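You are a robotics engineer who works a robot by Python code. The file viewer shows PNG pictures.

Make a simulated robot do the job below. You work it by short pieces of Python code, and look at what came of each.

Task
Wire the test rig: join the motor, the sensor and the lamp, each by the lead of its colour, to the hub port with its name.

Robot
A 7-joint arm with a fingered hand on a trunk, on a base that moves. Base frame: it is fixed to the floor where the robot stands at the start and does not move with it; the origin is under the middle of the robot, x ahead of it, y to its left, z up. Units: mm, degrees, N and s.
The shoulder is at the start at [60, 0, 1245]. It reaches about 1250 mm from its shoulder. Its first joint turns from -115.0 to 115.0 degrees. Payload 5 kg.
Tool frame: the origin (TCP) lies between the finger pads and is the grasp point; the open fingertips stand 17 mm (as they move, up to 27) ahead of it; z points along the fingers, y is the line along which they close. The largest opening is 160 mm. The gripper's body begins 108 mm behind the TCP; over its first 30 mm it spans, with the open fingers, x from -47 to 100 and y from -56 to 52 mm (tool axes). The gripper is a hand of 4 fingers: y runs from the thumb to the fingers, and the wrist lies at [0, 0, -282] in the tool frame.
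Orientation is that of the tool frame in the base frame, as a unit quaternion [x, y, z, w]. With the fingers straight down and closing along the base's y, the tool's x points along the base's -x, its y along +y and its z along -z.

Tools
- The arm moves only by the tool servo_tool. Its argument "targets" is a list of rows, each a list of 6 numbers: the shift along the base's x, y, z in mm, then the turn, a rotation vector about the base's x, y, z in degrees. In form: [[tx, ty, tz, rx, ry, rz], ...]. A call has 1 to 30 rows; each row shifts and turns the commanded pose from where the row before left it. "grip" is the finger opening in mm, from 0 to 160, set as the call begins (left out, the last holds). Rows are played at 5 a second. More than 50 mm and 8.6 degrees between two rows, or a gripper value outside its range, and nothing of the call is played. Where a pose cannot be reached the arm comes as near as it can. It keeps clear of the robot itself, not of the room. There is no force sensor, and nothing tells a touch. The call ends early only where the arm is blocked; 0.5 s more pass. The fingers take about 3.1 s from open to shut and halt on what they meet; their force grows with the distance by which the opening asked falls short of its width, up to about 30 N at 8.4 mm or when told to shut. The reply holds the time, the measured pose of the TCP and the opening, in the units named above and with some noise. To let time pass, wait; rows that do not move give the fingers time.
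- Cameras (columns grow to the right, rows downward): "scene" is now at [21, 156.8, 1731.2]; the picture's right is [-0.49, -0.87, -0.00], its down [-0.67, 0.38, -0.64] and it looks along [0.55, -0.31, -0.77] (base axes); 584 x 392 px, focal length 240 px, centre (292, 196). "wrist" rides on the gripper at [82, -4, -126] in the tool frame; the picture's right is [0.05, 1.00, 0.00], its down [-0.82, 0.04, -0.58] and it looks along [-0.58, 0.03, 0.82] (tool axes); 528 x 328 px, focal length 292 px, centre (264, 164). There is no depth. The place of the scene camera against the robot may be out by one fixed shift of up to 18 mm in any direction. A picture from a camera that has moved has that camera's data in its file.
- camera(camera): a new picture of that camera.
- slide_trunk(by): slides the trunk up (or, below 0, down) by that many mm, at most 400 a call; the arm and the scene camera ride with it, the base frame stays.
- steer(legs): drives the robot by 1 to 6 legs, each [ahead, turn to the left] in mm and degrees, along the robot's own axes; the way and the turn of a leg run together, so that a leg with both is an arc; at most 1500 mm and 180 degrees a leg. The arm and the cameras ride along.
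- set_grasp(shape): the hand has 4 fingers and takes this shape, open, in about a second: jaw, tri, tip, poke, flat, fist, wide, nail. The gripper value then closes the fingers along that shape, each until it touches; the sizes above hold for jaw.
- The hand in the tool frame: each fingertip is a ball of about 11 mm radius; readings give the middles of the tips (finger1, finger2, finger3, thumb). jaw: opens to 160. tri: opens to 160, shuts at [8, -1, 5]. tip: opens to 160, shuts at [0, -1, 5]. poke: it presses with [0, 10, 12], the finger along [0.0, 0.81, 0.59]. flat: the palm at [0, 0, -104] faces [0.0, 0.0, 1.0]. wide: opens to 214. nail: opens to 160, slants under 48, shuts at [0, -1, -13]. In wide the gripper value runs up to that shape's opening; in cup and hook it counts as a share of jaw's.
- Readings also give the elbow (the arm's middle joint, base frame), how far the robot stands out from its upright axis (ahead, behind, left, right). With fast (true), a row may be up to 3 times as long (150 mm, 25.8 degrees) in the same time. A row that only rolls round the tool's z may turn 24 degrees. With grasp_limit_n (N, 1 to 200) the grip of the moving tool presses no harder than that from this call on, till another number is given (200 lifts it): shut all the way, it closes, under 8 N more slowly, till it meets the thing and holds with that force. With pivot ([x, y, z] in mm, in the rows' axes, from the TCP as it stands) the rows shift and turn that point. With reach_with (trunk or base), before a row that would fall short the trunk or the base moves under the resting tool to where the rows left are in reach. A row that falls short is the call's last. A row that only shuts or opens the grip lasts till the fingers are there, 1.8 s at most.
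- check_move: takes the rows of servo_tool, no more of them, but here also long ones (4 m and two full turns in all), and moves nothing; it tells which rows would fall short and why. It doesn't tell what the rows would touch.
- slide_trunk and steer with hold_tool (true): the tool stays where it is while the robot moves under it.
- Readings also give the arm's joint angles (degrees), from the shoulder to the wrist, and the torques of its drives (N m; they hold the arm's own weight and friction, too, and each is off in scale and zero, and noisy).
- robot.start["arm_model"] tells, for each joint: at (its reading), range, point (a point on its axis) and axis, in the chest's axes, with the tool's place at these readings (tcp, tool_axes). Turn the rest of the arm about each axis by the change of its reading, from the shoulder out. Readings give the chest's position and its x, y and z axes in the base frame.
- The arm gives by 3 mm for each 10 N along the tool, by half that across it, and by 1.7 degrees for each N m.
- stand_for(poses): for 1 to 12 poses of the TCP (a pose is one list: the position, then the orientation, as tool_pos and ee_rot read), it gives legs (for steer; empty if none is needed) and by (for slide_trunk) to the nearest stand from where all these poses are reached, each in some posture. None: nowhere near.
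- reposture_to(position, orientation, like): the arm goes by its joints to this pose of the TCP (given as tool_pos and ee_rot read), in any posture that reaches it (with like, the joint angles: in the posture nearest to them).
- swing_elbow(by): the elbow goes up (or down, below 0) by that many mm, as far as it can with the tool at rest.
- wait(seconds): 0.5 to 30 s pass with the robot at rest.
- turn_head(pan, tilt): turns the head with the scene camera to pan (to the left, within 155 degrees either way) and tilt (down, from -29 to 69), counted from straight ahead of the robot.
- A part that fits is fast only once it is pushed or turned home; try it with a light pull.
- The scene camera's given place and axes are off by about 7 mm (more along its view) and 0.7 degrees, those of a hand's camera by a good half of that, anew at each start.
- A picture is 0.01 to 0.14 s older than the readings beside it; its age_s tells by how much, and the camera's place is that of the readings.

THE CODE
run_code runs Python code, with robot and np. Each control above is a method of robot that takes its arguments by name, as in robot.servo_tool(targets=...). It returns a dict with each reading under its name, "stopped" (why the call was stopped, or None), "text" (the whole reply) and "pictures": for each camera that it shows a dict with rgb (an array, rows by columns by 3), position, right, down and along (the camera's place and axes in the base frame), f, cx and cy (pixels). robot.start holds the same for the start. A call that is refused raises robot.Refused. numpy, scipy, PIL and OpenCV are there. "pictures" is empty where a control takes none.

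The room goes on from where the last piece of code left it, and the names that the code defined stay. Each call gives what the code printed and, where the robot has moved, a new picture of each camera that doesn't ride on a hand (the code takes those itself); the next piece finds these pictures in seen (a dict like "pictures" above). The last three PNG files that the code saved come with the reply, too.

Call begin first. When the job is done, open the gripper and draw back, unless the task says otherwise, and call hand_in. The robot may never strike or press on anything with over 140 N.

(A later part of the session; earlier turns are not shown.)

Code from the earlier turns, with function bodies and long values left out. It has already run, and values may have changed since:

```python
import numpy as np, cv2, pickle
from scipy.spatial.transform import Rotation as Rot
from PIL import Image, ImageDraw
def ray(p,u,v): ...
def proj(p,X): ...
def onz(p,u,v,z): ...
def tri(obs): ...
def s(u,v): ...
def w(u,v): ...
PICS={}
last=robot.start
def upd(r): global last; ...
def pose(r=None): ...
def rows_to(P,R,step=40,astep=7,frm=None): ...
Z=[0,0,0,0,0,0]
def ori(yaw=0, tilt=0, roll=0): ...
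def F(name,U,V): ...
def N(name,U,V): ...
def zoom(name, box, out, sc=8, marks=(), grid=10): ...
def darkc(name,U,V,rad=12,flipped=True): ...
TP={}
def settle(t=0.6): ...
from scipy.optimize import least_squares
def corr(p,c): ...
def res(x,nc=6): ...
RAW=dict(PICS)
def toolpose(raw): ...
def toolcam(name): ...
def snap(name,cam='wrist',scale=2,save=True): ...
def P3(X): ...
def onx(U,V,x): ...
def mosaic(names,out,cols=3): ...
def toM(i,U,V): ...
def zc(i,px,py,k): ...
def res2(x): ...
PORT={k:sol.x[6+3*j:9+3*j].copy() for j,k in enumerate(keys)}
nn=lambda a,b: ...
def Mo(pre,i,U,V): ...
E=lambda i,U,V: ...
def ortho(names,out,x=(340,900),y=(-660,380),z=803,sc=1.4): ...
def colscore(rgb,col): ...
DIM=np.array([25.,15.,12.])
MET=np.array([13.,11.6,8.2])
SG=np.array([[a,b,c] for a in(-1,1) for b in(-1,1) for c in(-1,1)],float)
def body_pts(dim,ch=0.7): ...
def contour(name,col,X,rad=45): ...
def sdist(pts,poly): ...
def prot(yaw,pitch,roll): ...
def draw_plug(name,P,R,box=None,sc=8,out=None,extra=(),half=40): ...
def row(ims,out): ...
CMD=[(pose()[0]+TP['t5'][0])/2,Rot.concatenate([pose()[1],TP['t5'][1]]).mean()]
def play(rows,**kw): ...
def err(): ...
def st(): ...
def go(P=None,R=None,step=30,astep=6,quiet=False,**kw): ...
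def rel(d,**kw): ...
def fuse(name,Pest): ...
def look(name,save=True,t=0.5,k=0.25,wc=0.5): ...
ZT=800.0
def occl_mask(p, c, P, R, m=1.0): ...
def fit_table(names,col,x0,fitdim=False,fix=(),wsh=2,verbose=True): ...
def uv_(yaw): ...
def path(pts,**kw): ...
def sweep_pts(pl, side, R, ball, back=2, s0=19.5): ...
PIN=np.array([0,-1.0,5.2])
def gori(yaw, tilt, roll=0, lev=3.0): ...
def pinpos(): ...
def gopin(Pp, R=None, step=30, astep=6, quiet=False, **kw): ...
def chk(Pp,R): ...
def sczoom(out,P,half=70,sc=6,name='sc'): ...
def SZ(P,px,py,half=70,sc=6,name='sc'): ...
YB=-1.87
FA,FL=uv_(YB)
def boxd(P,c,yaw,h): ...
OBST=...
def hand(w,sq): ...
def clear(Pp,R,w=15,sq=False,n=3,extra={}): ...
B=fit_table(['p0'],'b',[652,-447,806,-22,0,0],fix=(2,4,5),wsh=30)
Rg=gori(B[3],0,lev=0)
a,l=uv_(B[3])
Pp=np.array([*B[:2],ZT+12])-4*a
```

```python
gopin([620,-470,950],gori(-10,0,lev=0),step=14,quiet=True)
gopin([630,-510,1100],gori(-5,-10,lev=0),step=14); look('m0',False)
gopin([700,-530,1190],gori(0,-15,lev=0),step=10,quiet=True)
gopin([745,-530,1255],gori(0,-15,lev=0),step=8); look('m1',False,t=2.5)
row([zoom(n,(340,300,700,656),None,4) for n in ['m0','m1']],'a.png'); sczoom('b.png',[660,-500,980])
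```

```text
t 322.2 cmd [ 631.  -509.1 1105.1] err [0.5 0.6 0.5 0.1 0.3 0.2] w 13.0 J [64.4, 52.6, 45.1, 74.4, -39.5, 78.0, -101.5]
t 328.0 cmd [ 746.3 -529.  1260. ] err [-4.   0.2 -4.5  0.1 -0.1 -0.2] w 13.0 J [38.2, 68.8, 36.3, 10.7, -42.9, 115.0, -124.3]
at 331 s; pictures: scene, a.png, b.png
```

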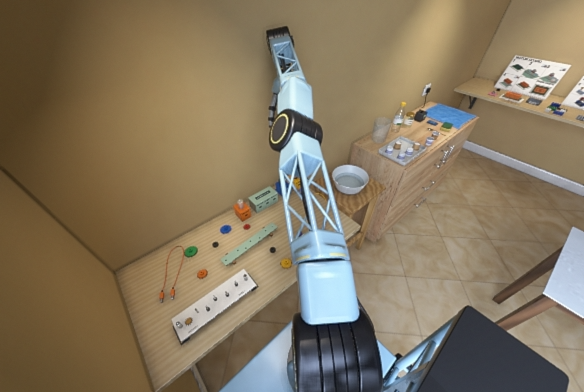

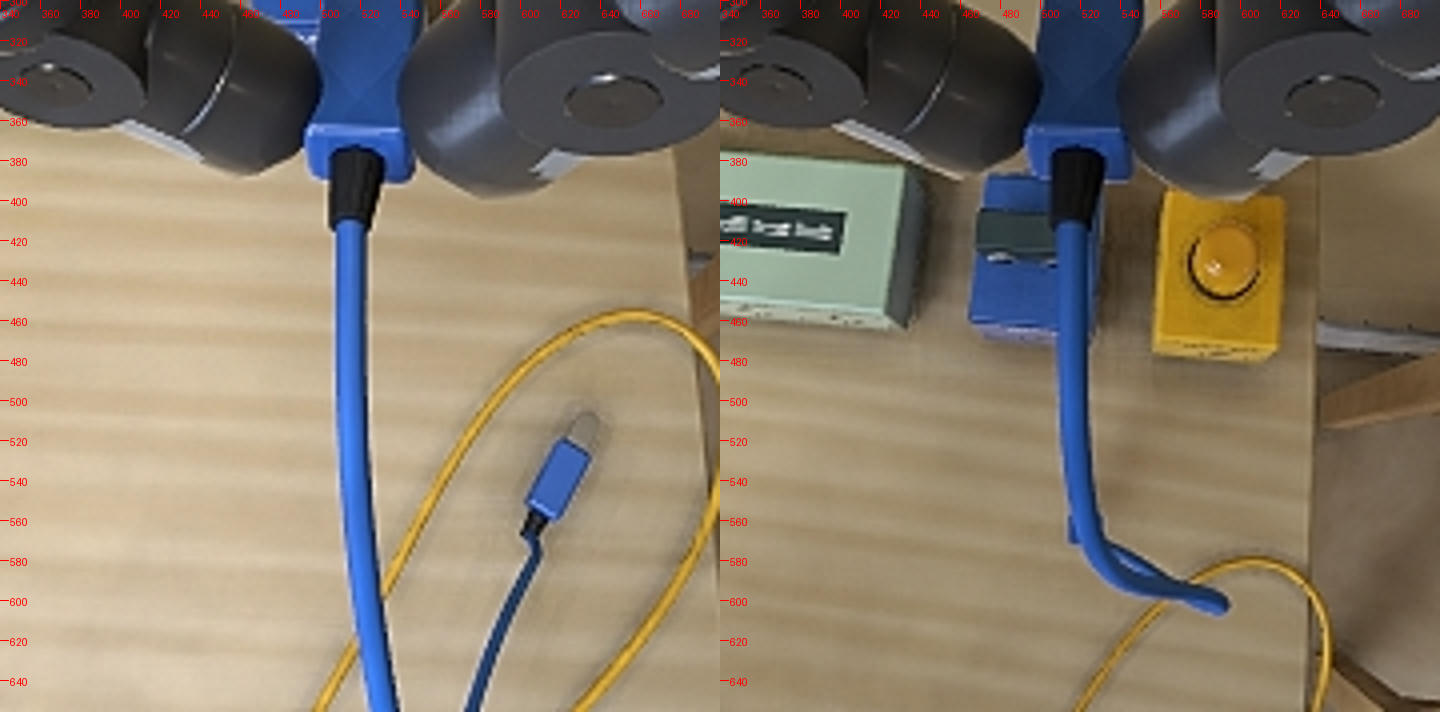

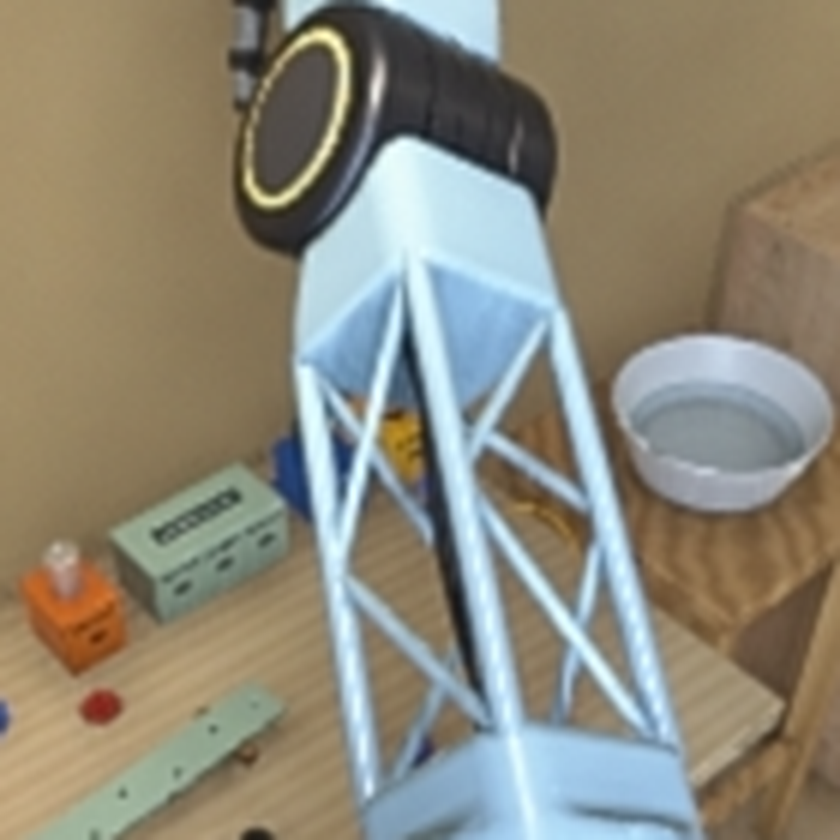

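```python
_hand=hand
def hand(w,sq):
    h=_hand(w,sq); h['wrist']=([0,0,-282],65); h['wr2']=([0,0,-210],55); return h
print(clear(pinpos(),CMD[1],14,True), last['joint torques'])
CMD[0],CMD[1]=CMD[0],CMD[1]
gopin([690,-510,1250],gori(0,-8,lev=0),step=7); print(look('m2',False,t=3))
zoom('m2',(460,520,640,656),'a.png',12);
```

```text
[(-12.4, 'wrist', 'wall'), (16.2, 'wr2', 'wall'), (31.8, 'palm', 'wall')] [-0.89, -57.13, 6.45, -12.54, -0.01, 0.69, -0.34]
t 333.1 cmd [ 690.7 -509.  1255.1] err [-2.9  2.4 -3.2 -0.3  0.1  0.3] w 12.9 J [56.7, 49.7, 43.8, 56.9, -35.2, 91.2, -111.2]
[-2.002  2.015 -3.942 -0.143  0.086  0.285]
at 336 s; pictures: scene, a.png
```

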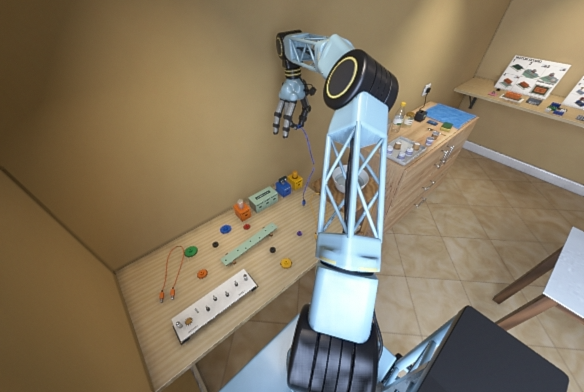

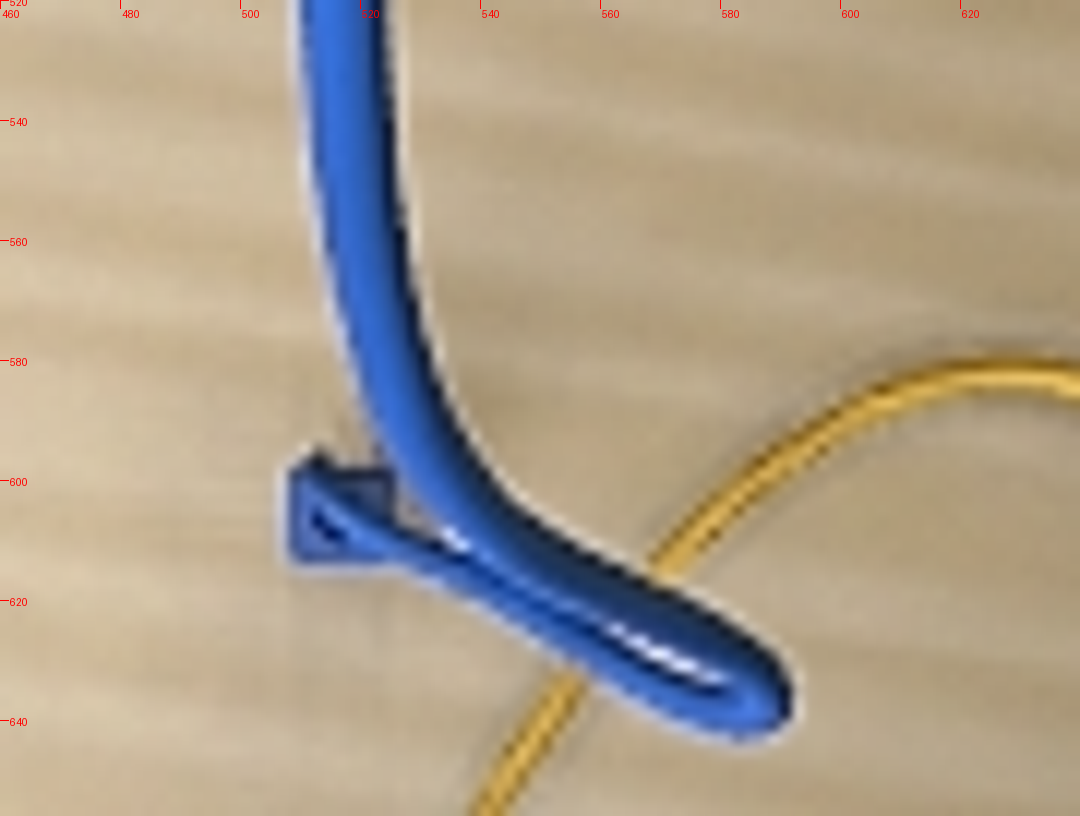

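```python
CMD[0]=(pose()[0]+TP['m2'][0]+toolpose(RAW['m2'])[0])/3; CMD[0]=(pose()[0]+toolpose(RAW['m2'])[0])/2
sczoom('b.png',[640,-500,900],half=50,sc=6)
print(onz(*F('m2',516,606),845),pinpos())
gopin([735,-505,1250],gori(0,3,lev=0),step=5,quiet=True); settle(2); print(clear(pinpos(),CMD[1],14,True))
gopin([715,-505,1232],None,step=4,quiet=True)
gopin([665,-505,1218],gori(0,-3,lev=0),step=5,quiet=True)
gopin([620,-505,1190],gori(0,-8,lev=0),step=6); look('m3',False)
zoom('m3',(400,400,680,656),'a.png',6); sczoom('b.png',[640,-500,900],half=50,sc=6)
```

```text
[ 636.568 -503.903  845.   ] [ 687.997 -507.989 1246.058]
[(83.8, 'palm', 'wall'), (86.7, 'wrist', 'wall'), (92.9, 'wr2', 'wall')]
t 347.2 cmd [ 620.7 -504.  1195.1] err [-1.2 -0.6  0.1 -0.2 -0.1  0.2] w 12.9 J [65.2, 44.8, 44.2, 74.7, -33.9, 80.1, -109.8]
at 348 s; pictures: scene, a.png, b.png
```

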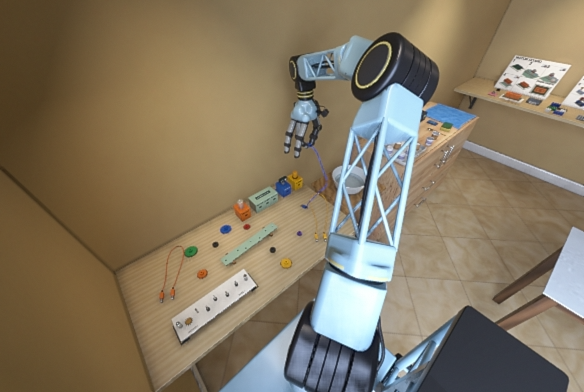

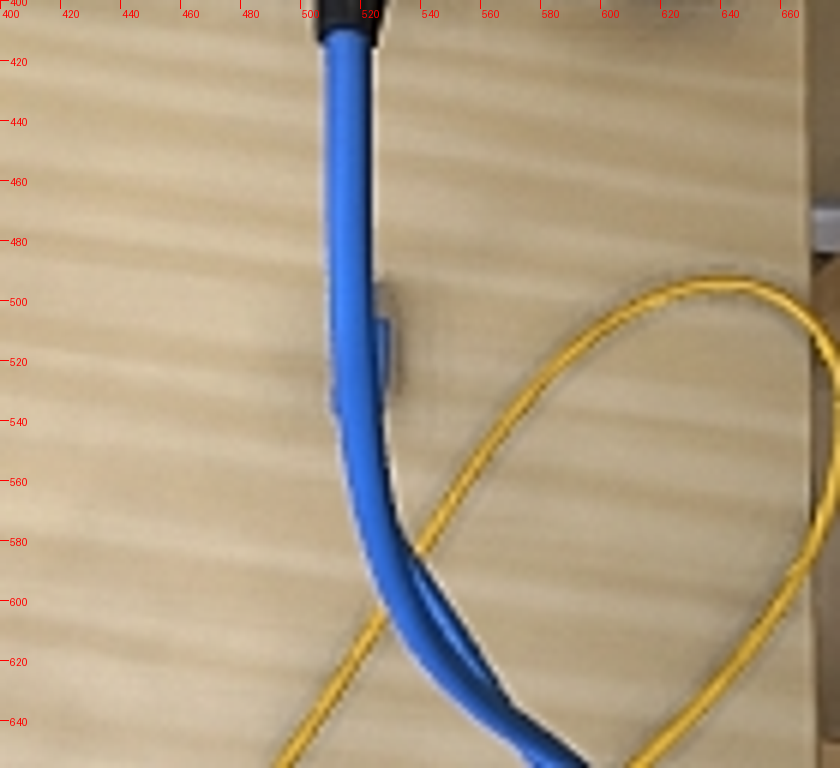

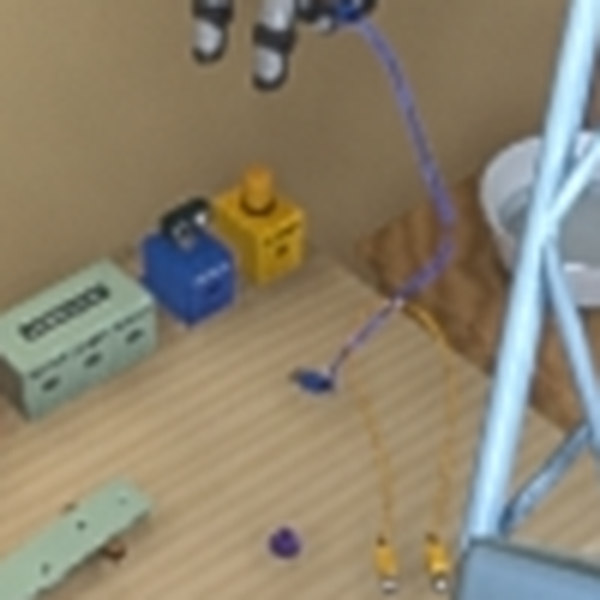

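```python
gopin([590,-480,1050],gori(0,-5,lev=0),step=12,quiet=True)
gopin([620,-460,900],gori(-5,0,lev=0),step=12); look('m4',False)
gopin([690,-452,835],gori(-10,0,lev=0),step=10); look('m5',False)
mosaic(['m4','m5'],'a.png',2); sczoom('b.png',[600,-470,830],half=50)
```

```text
t 354.6 cmd [ 620.1 -459.   905.2] err [-1.2 -2.7  0.1  0.1  0.1  0.2] w 12.9 J [63.8, 56.9, 36.1, 92.5, -43.7, 45.6, -93.4]
t 357.6 cmd [ 690.2 -451.   840.2] err [-0.3 -1.5 -0.7 -0.1  0.2  0.1] w 12.9 J [55.6, 65.5, 32.8, 81.0, -43.1, 46.5, -88.1]
at 358 s; pictures: scene, a.png, b.png
```

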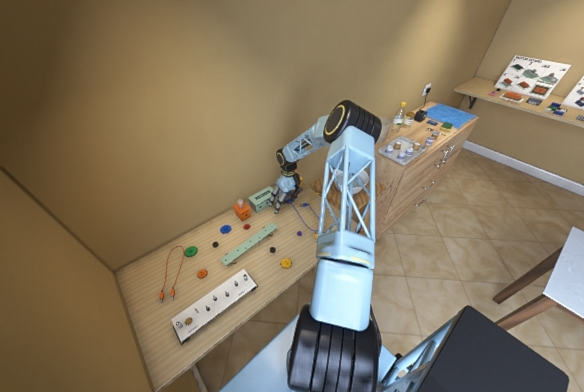

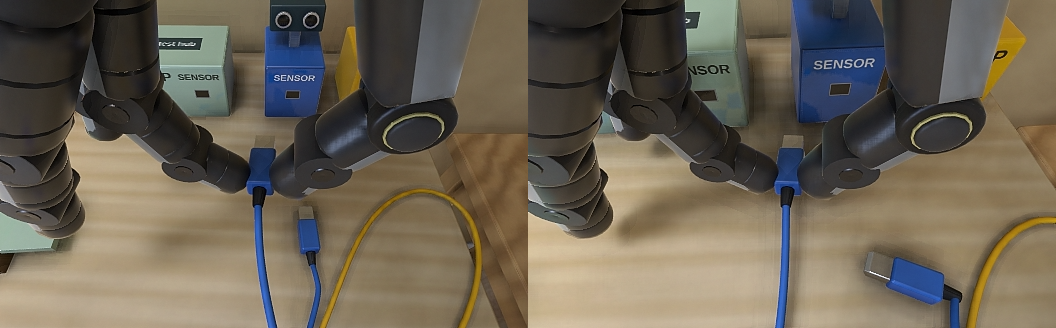

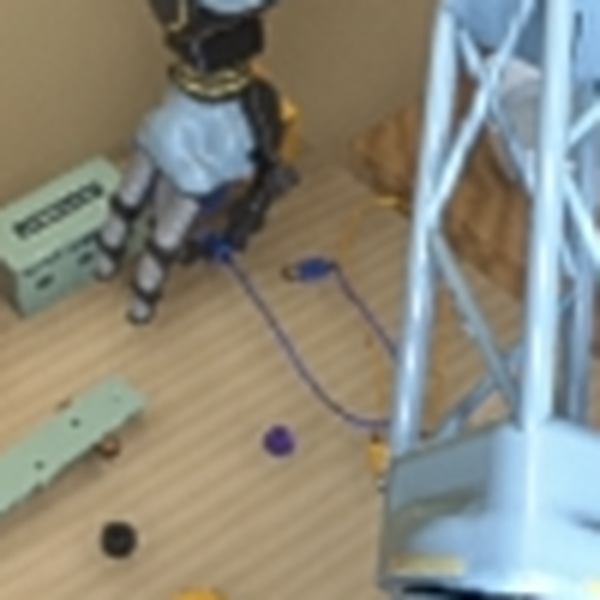

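```python
gopin([690,-452,813.5],None,step=5,quiet=True); settle(.5)
play([Z],grip=24,grasp_limit_n=200); settle(1.5)
rel([0,0,18],step=6,quiet=True); look('q0',False)
B=fit_table(['q0'],'b',[694,-453,806,-10,0,0],fix=(2,4,5),wsh=30)
DE,TH=14,20
Rg=gori(B[3]+DE,TH,lev=0); a,l=uv_(B[3]); Pp=np.array([*B[:2],ZT+11.8])-5.5*a
print(clear(Pp,Rg,20),clear(Pp,Rg,14,True))
gopin(Pp+[0,0,16],Rg,step=10); look('q1',False)
B=fit_table(['q0','q1'],'b',B,fix=(4,5),wsh=1)
row([draw_plug(n,B[:3],prot(*B[3:]),sc=6,half=50) for n in ['q0','q1']],'a.png')
```

```text
b [ 693.2 -452.6  806.   -12.    -0.    -0. ] dim [26.  14.7 12. ] rms 0.5 shifts [0. 0.]
[(7.6, 'f1_0', 'table'), (10.5, 'f1_0', 'bar'), (11.2, 'f2d', 'table')] [(-8.3, 'f1_0', 'table'), (11.2, 'f2d', 'table'), (12.2, 'f1_1', 'table')]
t 365.8 cmd [ 686.  -450.5  832.7] err [-1.2 -0.5 -0.8 -0.2  0.3  0.2] w 26.1 J [65.7, 63.8, 36.0, 94.9, -52.0, 20.8, -95.5]
b [ 701.7 -452.8  799.3  -13.    -0.    -0. ] dim [26.  14.7 12. ] rms 0.58 shifts [ 1.1  4.8 -0.1 -0.1]
at 366 s; pictures: scene, a.png
```

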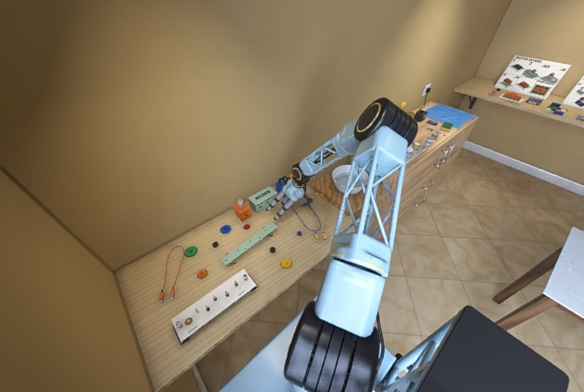

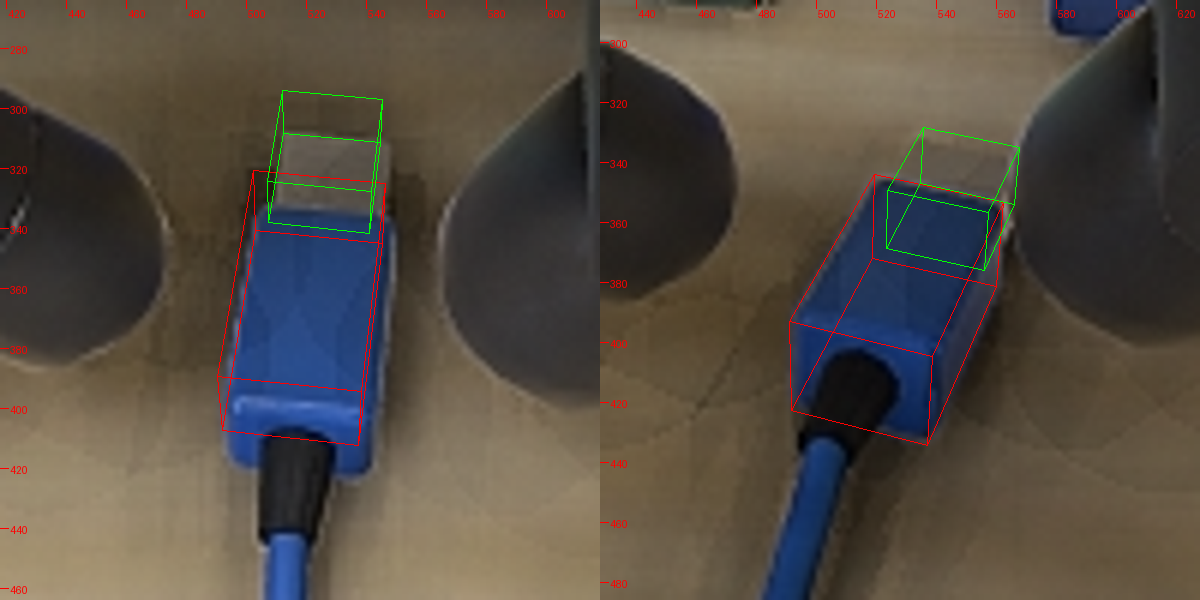

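```python
def occl_mask(p,c,P,R,m=1.0):
    keep=np.ones(len(c),bool)
    for cen,dm in ((np.array([DIM[0]/2+MET[0]/2,0,0]),MET),(np.array([-DIM[0]/2-5,0,0]),np.array([10,8.5,8.5]))):
        sgn=np.sign(cen[0]); facing=(p['position']-(P+R.apply([sgn*DIM[0]/2,0,0])))@R.apply([sgn,0,0])>0
        if facing: keep&=sdist(c,proj(p,P+R.apply(cen+SG*dm/2)))>m
    keep&=sdist(c,proj(p,P+R.apply(SG*DIM/2)))>-3.0
    return keep
for ns,x in [(['q0','q1'],[693,-452.6,805.9,-12,0,0]),(['p0','p1','p2'],[648.7,-446,805.9,-17,0,0]),(['g0','g1','g2'],[615.6,-480.6,807.2,-119,0,90]),(['k0','s0','s1'],[628.2,-489.8,807.2,-112,0,90])]:
    fit_table(ns,'b',x,True,fix=(2,4,5),wsh=.5)
def showc(n,col,X,sc=6,half=50):
    c=contour(n,col,np.array(X,float)); u,v=proj(PICS[n],X); U,V=2*(528-u),2*(328-v); box=(U-2*half,V-2*half,U+2*half,V+2*half); im=zoom(n,box,None,sc); d=ImageDraw.Draw(im)
    for a,b in c: x_,y_=(528-a-int(box[0]//2))*sc,(328-b-int(box[1]//2))*sc; d.point((x_,y_),fill='yellow')
    return im
row([showc(n,'b',[693,-452.6,806],8,36) for n in ['q0','q1']],'a.png')
```

```text
b [ 695.5 -452.9  805.9  -12.1   -0.    -0. ] dim [24.7 14.8  9. ] rms 0.34 shifts [-0.1  0.9  0.8 -0. ]
b [ 650.3 -446.2  805.9  -18.1   -0.    -0. ] dim [26.3 14.9  6.8] rms 0.21 shifts [ 0.3 -0.1  0.7 -0.1 -0.3  0.1]
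b [ 614.5 -482.6  807.2 -117.3   -0.    90. ] dim [25.4  7.4 12.8] rms 0.21 shifts [-0.2  0.3 -0.4 -0.6  0.3  0.6]
b [ 627.7 -489.8  807.2 -112.     0.    90. ] dim [25.9 15.  11.8] rms 0.26 shifts [-0.2  0.7  0.3 -0.3  0.8 -0. ]
at 366 s; pictures: a.png
```

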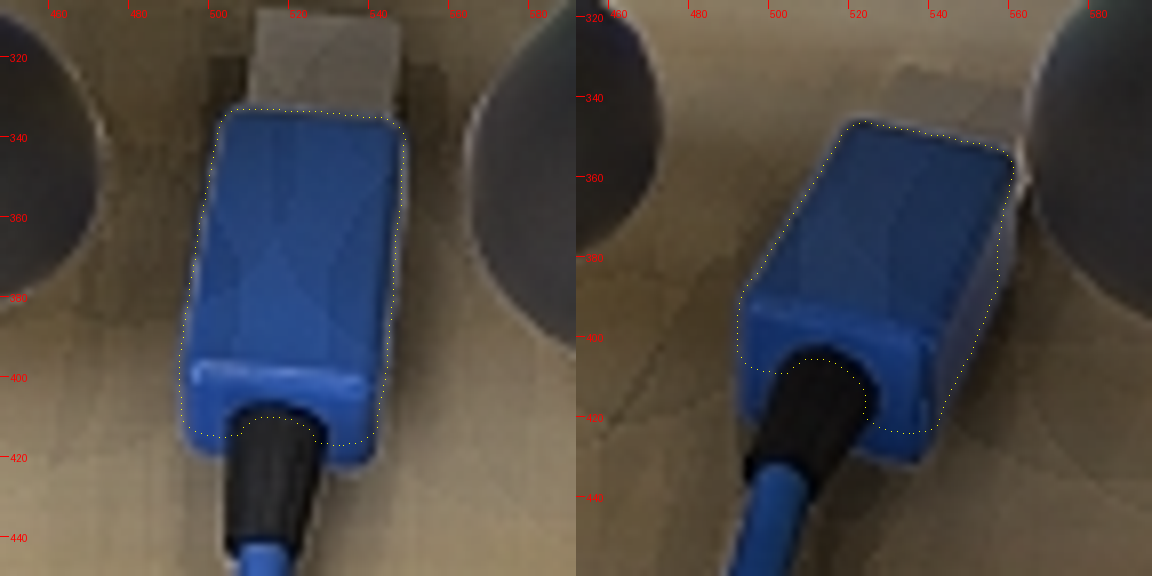

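```python
def contour(name,col,X,rad=50,cam=None):
    p=cam or PICS[name]; u,v=proj(p,X); x0=int(max(0,u-rad)); y0=int(max(0,v-rad)); sub=p['rgb'][y0:int(v+rad),x0:int(u+rad)]
    s_=cv2.resize(colscore(sub,col),None,fx=4,fy=4,interpolation=cv2.INTER_LINEAR); m=(s_>0).astype(np.uint8)
    m=cv2.morphologyEx(m,cv2.MORPH_CLOSE,np.ones((5,5),np.uint8))
    k=int(4*p['f']*5.5/np.linalg.norm(X-p['position']))|1
    m2=cv2.morphologyEx(m,cv2.MORPH_OPEN,cv2.getStructuringElement(cv2.MORPH_ELLIPSE,(k,k)))
    n,lab,stt,cen=cv2.connectedComponentsWithStats(m2)
    if n<2: return None
    j=1+np.argmin(np.linalg.norm(cen[1:]-[4*(u-x0),4*(v-y0)],axis=1))
    mm=(lab==j).astype(np.uint8)
    for _ in range(k): mm=cv2.dilate(mm,np.ones((3,3),np.uint8))&m
    c=max(cv2.findContours(mm,cv2.RETR_EXTERNAL,cv2.CHAIN_APPROX_NONE)[0],key=len)[::3,0].astype(float)
    return (c+.5)/4+[x0,y0]
def body_pts(dim,ch=1.2):
    dirs=np.array([[np.cos(a)*np.cos(b),np.sin(a)*np.cos(b),np.sin(b)] for a in np.radians([0,45,90]) for b in np.radians([0,45])]+[[0,0,1]])
    return np.concatenate([s_*(dim/2-ch+ch*dirs) for s_ in SG])
for ns,x in [(['q0','q1'],[693,-452.6,805.9,-12,0,0]),(['p0','p1','p2'],[648.7,-446,805.9,-17,0,0]),(['g0','g1','g2'],[615.6,-480.6,807.2,-119,0,90]),(['k0','s0','s1'],[628.2,-489.8,807.2,-112,0,90])]:
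    fit_table(ns,'b',x,True,fix=(2,4,5),wsh=.5)
```

```text
b [ 694.4 -452.7  805.9  -12.    -0.    -0. ] dim [25.5 14.5 11.2] rms 0.27 shifts [0.  0.8 0.8 0.4]
b [ 649.3 -445.9  805.9  -18.3   -0.    -0. ] dim [25.9 14.7 10.6] rms 0.2 shifts [ 0.4 -0.1  0.8 -0.2 -0.2  0.3]
b [ 615.  -481.2  807.2 -117.3   -0.    90. ] dim [24.5 14.5 12.5] rms 0.19 shifts [-0.4 -0.2 -0.5 -0.6  0.2  1.4]
b [ 627.8 -489.7  807.2 -112.2    0.    90. ] dim [26.1 14.6 12.3] rms 0.34 shifts [-0.1  0.8  0.2 -0.3  0.8  0. ]
at 366 s; pictures: none, as the robot has not moved
```

```python
DIM[:]=[25.8,14.6,11.8]; ZF=ZT+5.9
B=fit_table(['q0','q1'],'b',[694.4,-452.7,ZF,-12,0,0],fix=(2,4,5),wsh=1)
Rg=gori(B[3]+DE,TH,lev=0); a,l=uv_(B[3]); Pp=np.array([*B[:2],ZT+11.8])-5.5*a
gopin(Pp+[0,0,6],Rg,step=5,grip=21,quiet=True); settle(.5)
gopin(Pp,Rg,step=3); print(look('q2',False,k=0),last['joint torques'])
B=fit_table(['q2'],'b',B,fix=(2,4,5),wsh=30)
play([Z],grip=0,grasp_limit_n=5); print(last['width'],last['fingertips']); snap('q3',save=False)
rel([0,0,26],step=9,quiet=True); look('q4',False,t=.5); print(last['width'],last['fingertips'])
play([Z],grip=0,grasp_limit_n=20); look('q5',False,t=2); print(last['width'],last['fingertips'])
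row([zoom(n,(440,260,620,460),None,4) for n in ['q2','q3','q4','q5']],'a.png')
```

```text
b [ 695.4 -452.9  805.9  -11.9   -0.    -0. ] dim [25.8 14.6 11.8] rms 0.33 shifts [-0.1  2.5  0.2  1.7]
t 368.7 cmd [ 688.2 -450.8  816.7] err [-1.5 -1.4  3.4 -0.2 -0.  -0.1] w 21.0 J [65.1, 64.9, 35.0, 94.3, -52.4, 19.5, -95.1]
[-1.32  -0.452  3.68  -0.199 -0.106 -0.152] [-1.49, -43.94, 13.75, -6.07, 0.41, -0.23, -0.25]
b [ 691.4 -454.2  805.9  -14.1   -0.    -0. ] dim [25.8 14.6 11.8] rms 0.44 shifts [-0.  0.]
11.3 [[30.3, 113.3, -4.9], [0.0, 13.9, 5.2], [-30.8, 113.1, -4.3], [0.1, -20.1, 3.3]]
10.3 [[30.0, 110.8, -3.8], [-0.4, 15.5, 7.5], [-30.2, 109.7, -4.5], [0.1, -20.1, 3.3]]
10.4 [[29.3, 95.9, 4.5], [0.1, 13.9, 6.6], [-30.4, 94.4, 4.8], [-0.4, -18.6, 3.4]]
at 375 s; pictures: scene, a.png
```

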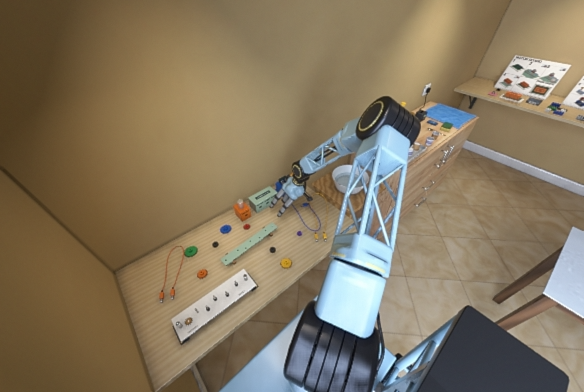

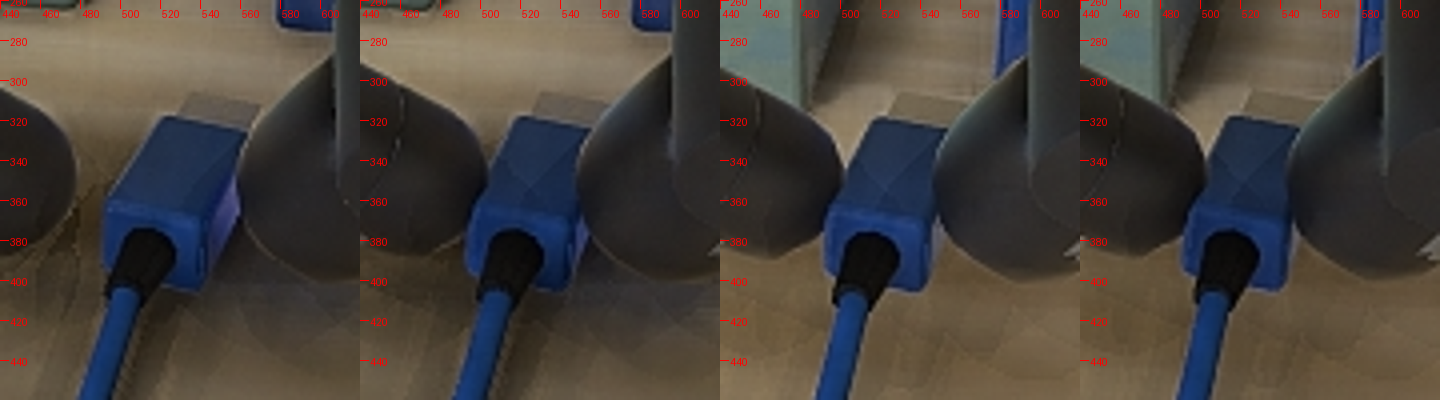

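```python
def rel_pose(name,pl):
    P,R=TP[name]; return R.inv().apply(np.array(pl[:3])-P),R.inv()*prot(*pl[3:6])
def fit_hand(name,col,P0,R0,wd=1.0,wr=0.25,verbose=True):
    tc=toolcam(name); c=contour(name,col,P0,cam=tc); dray=(P0-tc['position']); dray/=np.linalg.norm(dray); x=np.zeros(6)
    u_=proj(tc,np.array([[0,14.5,6],[0,-18,4]]))
    for it in range(4):
        P,R=P0+x[:3],R0*Rot.from_rotvec(x[3:],degrees=True)
        k=occl_mask(tc,c,P,R)
        # drop points next to the finger pads
        for (uu,vv),rr in zip(u_,(25,28)): k&=np.linalg.norm(c-[uu,vv-1.5],axis=1)>rr
        cc=c[k]
        def f(x):
            B=P0+x[:3]+(R0*Rot.from_rotvec(x[3:],degrees=True)).apply(body_pts(DIM.copy()))
            return np.r_[sdist(cc,proj(tc,B))*np.sqrt(60/len(cc)),wd*(x[:3]@dray),wr*x[3:]*[1,1,.3]]
        s_=least_squares(f,x,loss='soft_l1',f_scale=.5); x=s_.x
    P,R=P0+x[:3],R0*Rot.from_rotvec(x[3:],degrees=True)
    if verbose: print('in hand',P.round(1),'change',x.round(1),'rms',np.std(s_.fun).round(2),len(cc))
    return P,R
def draw_hand(name,H,sc=9,half=42,extra=()):
    PICS['_t']=toolcam(name); return draw_plug('_t',H[0],H[1],sc=sc,half=half,extra=extra)
def world(H,T=None):
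    P,R=T or CMD; Rw=R*H[1]; e=Rw.as_euler('ZYX',degrees=True); return P+R.apply(H[0]),Rw,np.array([e[0],-e[1],e[2]])
fuse('q2',(toolpose(RAW['q2'])[0]+np.array([686.7,-452.2,820.1]))/2)
B=fit_table(['q2'],'b',[695,-453,ZF,-12,0,0],fix=(2,4,5),wsh=30)
H0=rel_pose('q2',B); print(H0[0])
H=fit_hand('q5','b',*H0); print(world(H)[2])
settle(4); look('q6',False); H6=fit_hand('q6','b',*H0); print(world(H6)[2])
row([draw_hand('q2',H0),draw_hand('q6',H6)],'a.png')
```

```text
b [ 693.3 -454.4  805.9  -14.1   -0.    -0. ] dim [25.8 14.6 11.8] rms 0.51 shifts [-0.  0.]
[-0.973 -3.133 15.773]
in hand [-1.3 -2.1 15.8] change [-0.3  1.   0.   0.6  4.5  4.2] rms 0.42 37
[-9.782 -4.605  0.983]
in hand [-1.3 -2.1 15.8] change [-0.3  1.  -0.  -0.   4.4  4. ] rms 0.41 37
[-10.022  -4.525   0.341]
at 379 s; pictures: scene, a.png
```

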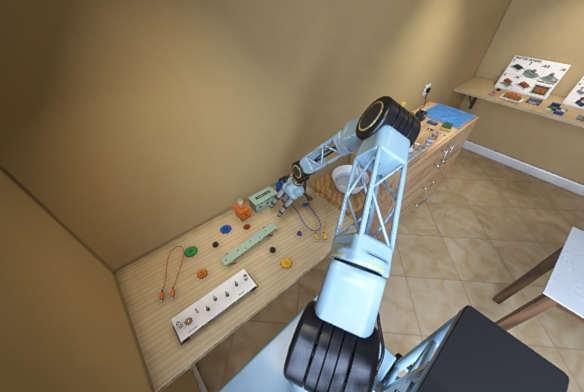

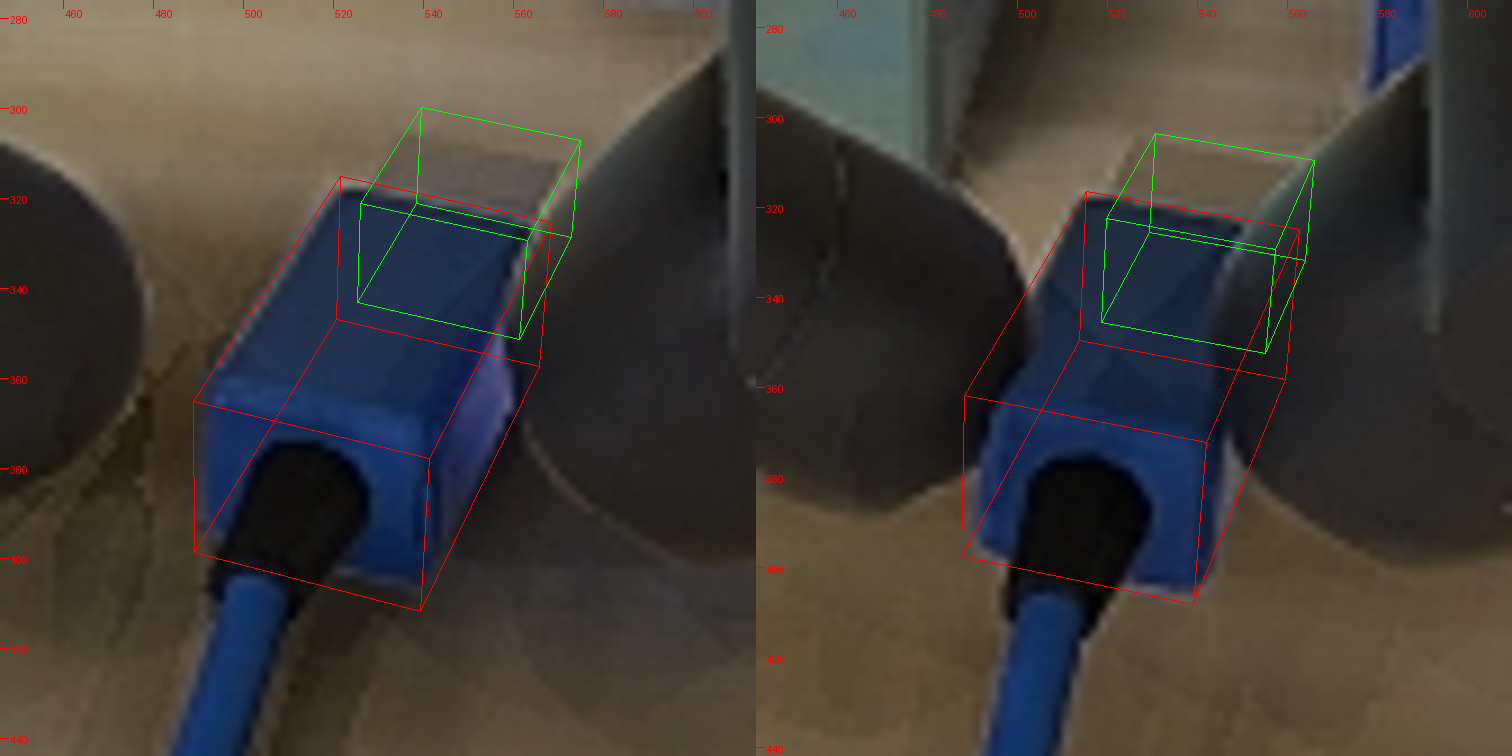

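```python
def fit_pts(name,obs,P0,R0,wd=1.0,wr=(.5,.5,.05)):
    # obs: (point in plug frame, U, V) in flipped 2x pixels
    tc=toolcam(name); dray=(P0-tc['position']); dray/=np.linalg.norm(dray)
    def f(x):
        R=R0*Rot.from_rotvec(x[3:],degrees=True)
        return np.r_[np.concatenate([proj(tc,P0+x[:3]+R.apply(q))-[528-U/2,328-V/2] for q,U,V in obs]),wd*(x[:3]@dray),np.array(wr)*x[3:]]
    s_=least_squares(f,np.zeros(6)); x=s_.x; print('change',x.round(1),'res',s_.fun.round(1))
    return P0+x[:3],R0*Rot.from_rotvec(x[3:],degrees=True)
hx,hy,hz=DIM/2-0.4
H0=rel_pose('q2',[694.4,-453,ZF,-12,0,0])
H=fit_pts('q6',[([hx,hy,hz],515.5,317.5),([-hx,hy,-hz],490.5,396),([-hx,-hy,-hz],540,406),([-hx,-hy,hz],543,371),([12.9+11,5.7,4],529,305)],*H0,wd=.3,wr=(.3,.3,.03))
print(H[0],world(H)[2])
NOSE=DIM[0]/2+13
def plug_to(H,port,gap,dy=0,dz=0,yaw=0,pitch=0,roll=0):
    # tool pose that puts the nose 'gap' mm in front of the port's mouth
    Rw=prot(YB+yaw,pitch,roll); nose=PORT[port]-gap*FA+dy*FL+[0,0,dz]; R=Rw*H[1].inv()
    return nose-Rw.apply([NOSE,0,0])-R.apply(H[0]),R
def pinof(T): return T[0]+T[1].apply(PIN)
T=plug_to(H,'hS',-13); print(clear(pinof(T),T[1],12,True),T[1].as_euler('ZYX',degrees=True))
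T=plug_to(H,'hS',25); go(*T,step=12); look('i0',False)
T=plug_to(H,'hS',8); go(*T,step=6); look('i1')
```

```text
change [ 0.5 -0.5 -0.4 -0.1  3.3  2.9] res [-0.2  0.1 -0.3  0.  -0.   0.4  0.3 -0.6  0.2  0.2 -0.2 -0.   1.   0.1]
[-1.581 -2.309 15.741] [-8.978 -3.411  0.15 ]
[(-0.4, 'f3_0', 'hub'), (4.4, 'th', 'hub'), (7.7, 'thi', 'hub')] [-170.597   23.351 -179.163]
t 380.7 cmd [ 698.8 -402.5  847.5] err [ 0.6 -1.3  2.  -0.2 -0.1  0.1] w 10.4 J [65.4, 62.1, 37.4, 99.6, -54.0, 16.3, -97.8]
t 382.1 cmd [ 715.8 -403.   847.5] err [ 1.3 -1.   0.8 -0.1  0.   0. ] w 10.4 J [64.6, 63.3, 38.3, 97.2, -53.3, 18.0, -98.4]
at 383 s; pictures: scene, i1.png
```

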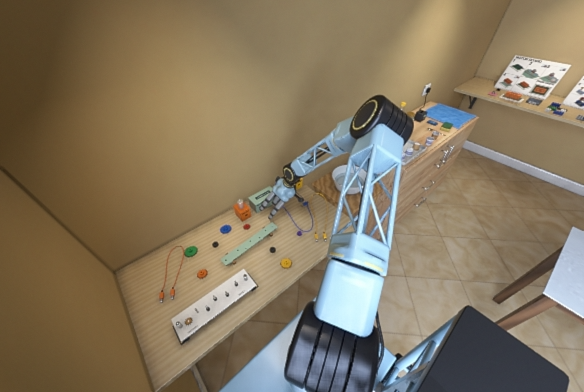

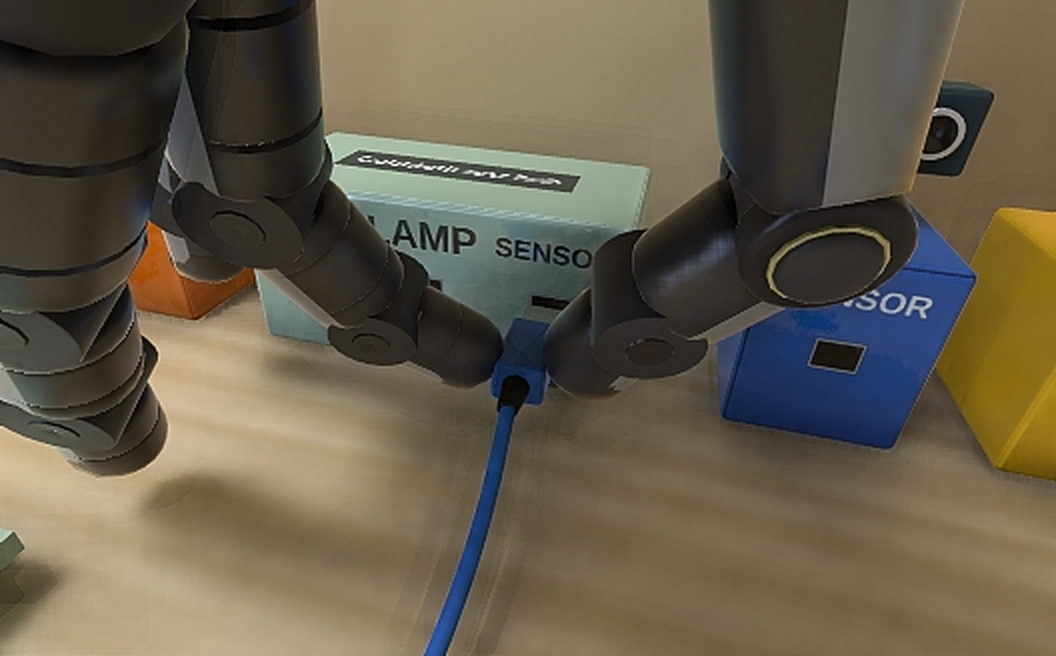

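```python
PW,PH=12.3,8.8
MET[:]=[13,11.4,8.0]
def port_rect(port,w=PW,h=PH,off=0):
    c=PORT[port]-off*FA; return [c+FL*a*w/2+np.array([0,0,b*h/2]) for a,b in((1,1),(-1,1),(-1,-1),(1,-1),(1,1))]
def ins_view(name,port,H,sc=14,half=28,lines=True):
    p=PICS[name]; P,R,e=world(H,TP[name]); nose=P+R.apply([NOSE,0,0]); d=nose-PORT[port]
    u,v=proj(p,PORT[port]-6*FA); U,V=2*(528-u),2*(328-v); box=(U-2*half,V-2*half,U+2*half,V+2*half)
    c=zoom(name,box,None,sc,grid=5); x0,y0=int(box[0]//2),int(box[1]//2)
    c=Image.fromarray(np.clip((np.array(c)/255.)**.7*255,0,255).astype(np.uint8)); dr=ImageDraw.Draw(c)
    def q(X): a,b=proj(p,X); return ((528-a-x0)*sc,(328-b-y0)*sc)
    if lines:
        dr.line([q(X) for X in port_rect(port)],fill='red')
        top=[P+R.apply([x_,y_,4]) for x_,y_ in((12.9,5.7),(NOSE-2,5.7),(NOSE-2,-5.7),(12.9,-5.7))]; dr.line([q(X) for X in top],fill='lime')
        top=[P+R.apply([x_,y_,5.9]) for x_,y_ in((-12.9,7.3),(12.9,7.3),(12.9,-7.3),(-12.9,-7.3))]; dr.line([q(X) for X in top],fill='yellow')
    print(name,'gap',round(-d@FA,1),'left',round(d@FL,1),'up',round(d[2],1),'ypr',(e-[YB,0,0]).round(1))
    return c
def port_resid(name,port):
    p=PICS[name]; u,v=proj(p,PORT[port]); o=darkc(name,2*(528-u),2*(328-v),rad=int(11*292/np.linalg.norm(PORT[port]-p['position'])+3))
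    O,d=ray(p,o[1],o[2]); X=O+d*((PORT[port]-O)@FA)/(d@FA); return np.array([(X-PORT[port])@FL,(X-PORT[port])[2]]).round(2)
print(port_resid('i0','hS'),port_resid('i0','dS'),port_resid('i1','dS'))
row([ins_view('i0','hS',H),ins_view('i1','hS',H)],'a.png')
```

```text
[-0.37 -1.31] [-0.54 -1.44] [ 0.07 -1.74]
i0 gap 25.1 left -0.0 up 0.5 ypr [ 0.1  0.  -0.2]
i1 gap 7.3 left -0.4 up 0.4 ypr [ 0.   0.  -0.1]
at 383 s; pictures: a.png
```

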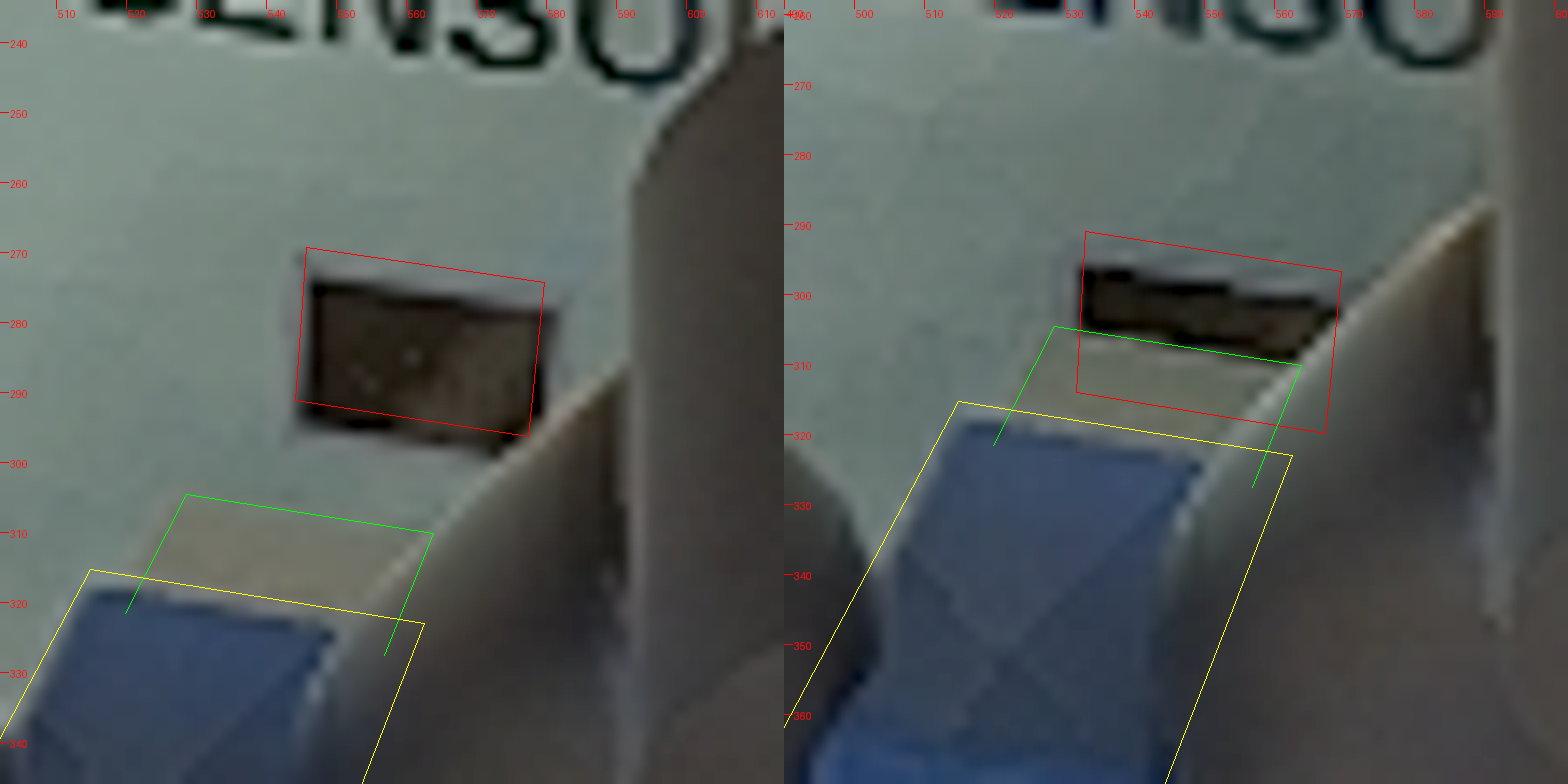

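```python
MET[:]=[13,11.8,8.0]
T=plug_to(H,'hS',2,dy=-0.4,dz=-1.7); go(*T,step=2); print(look('i2',False,k=0).round(1),last['joint torques'])
T=plug_to(H,'hS',-1,dy=-0.4,dz=-1.7); go(*T,step=1); print(look('i3',False,k=0).round(1),last['joint torques'])
row([ins_view('i2','hS',H,lines=False),ins_view('i3','hS',H,lines=False)],'a.png')
```

```text
t 383.6 cmd [ 721.8 -403.6  845.8] err [-0.  -0.7  0.1 -0.1  0.   0. ] w 10.4 J [64.2, 63.9, 38.3, 96.2, -53.3, 18.3, -98.6]
[ 0.2 -1.2  0.1 -0.1 -0.1 -0.1] [-0.16, -46.82, 15.12, -7.84, 0.31, -0.62, -0.33]
t 385.2 cmd [ 724.8 -403.7  845.8] err [-0.3 -1.   0.9 -0.2  0.  -0. ] w 9.9 J [63.9, 64.0, 38.3, 95.9, -53.2, 18.4, -98.5]
[-0.1 -0.4  1.8 -0.1 -0.   0. ] [-1.21, -47.01, 15.27, -8.12, 0.25, -0.73, -0.22]
i2 gap 1.8 left -1.0 up -1.6 ypr [-0.1  0.1 -0.1]
i3 gap -1.0 left -0.6 up -0.8 ypr [ 0.   0.  -0.1]
at 386 s; pictures: scene, a.png
```

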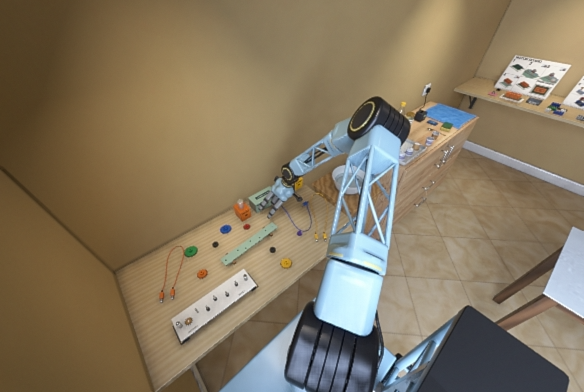

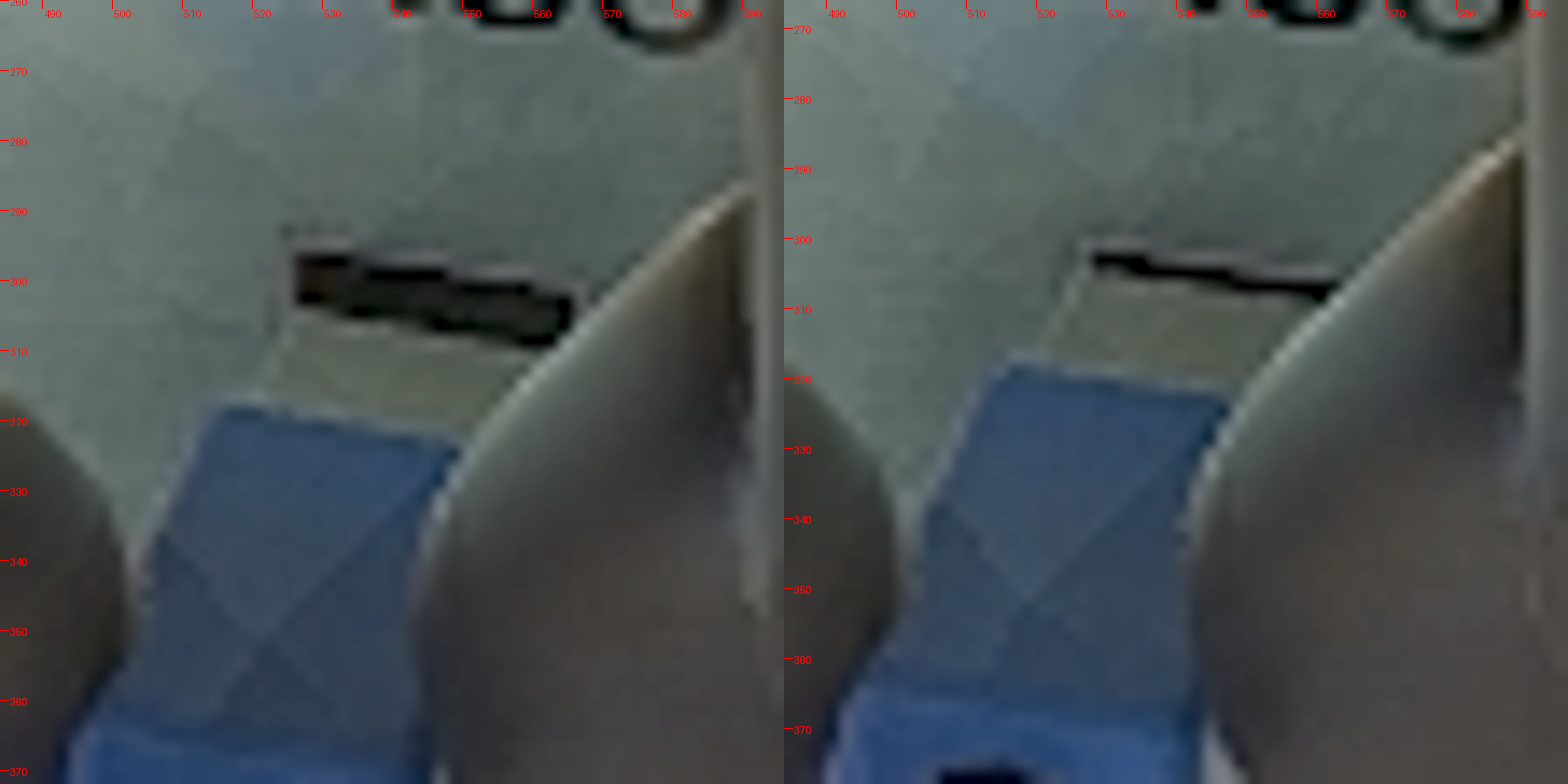

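```python
T=plug_to(H,'hS',2.5,dy=-0.4,dz=-1.7); go(*T,step=2,quiet=True)
T=plug_to(H,'hS',2.5,dy=-1.3,dz=-1.7); go(*T,step=2); print(look('i4',False,k=0).round(1),last['joint torques'])
T=plug_to(H,'hS',-1,dy=-1.3,dz=-1.7); go(*T,step=1); print(look('i5',False,k=0).round(1),last['joint torques'])
row([ins_view('i4','hS',H,lines=False),ins_view('i5','hS',H,lines=False)],'a.png')
```

```text
t 386.8 cmd [ 721.3 -404.5  845.8] err [-0.1  0.2  1.2 -0.2 -0.1 -0. ] w 9.9 J [64.2, 63.8, 38.3, 96.4, -53.2, 18.2, -98.5]
[-0.4  0.4  0.8 -0.2  0.  -0. ] [-1.21, -46.6, 15.57, -7.86, 0.34, -0.71, -0.26]
t 388.3 cmd [ 724.8 -404.6  845.8] err [ 1.2 -0.1 -0.7 -0.2  0.  -0. ] w 9.9 J [63.9, 64.1, 38.4, 95.8, -53.1, 18.5, -98.6]
[ 0.6  0.8 -0.2 -0.  -0.1  0. ] [-0.19, -46.73, 15.51, -7.95, 0.26, -0.59, -0.37]
i4 gap 2.7 left -1.1 up -1.3 ypr [-0.  -0.  -0.2]
i5 gap -1.3 left -0.9 up -1.7 ypr [ 0.   0.1 -0. ]
at 389 s; pictures: scene, a.png
```

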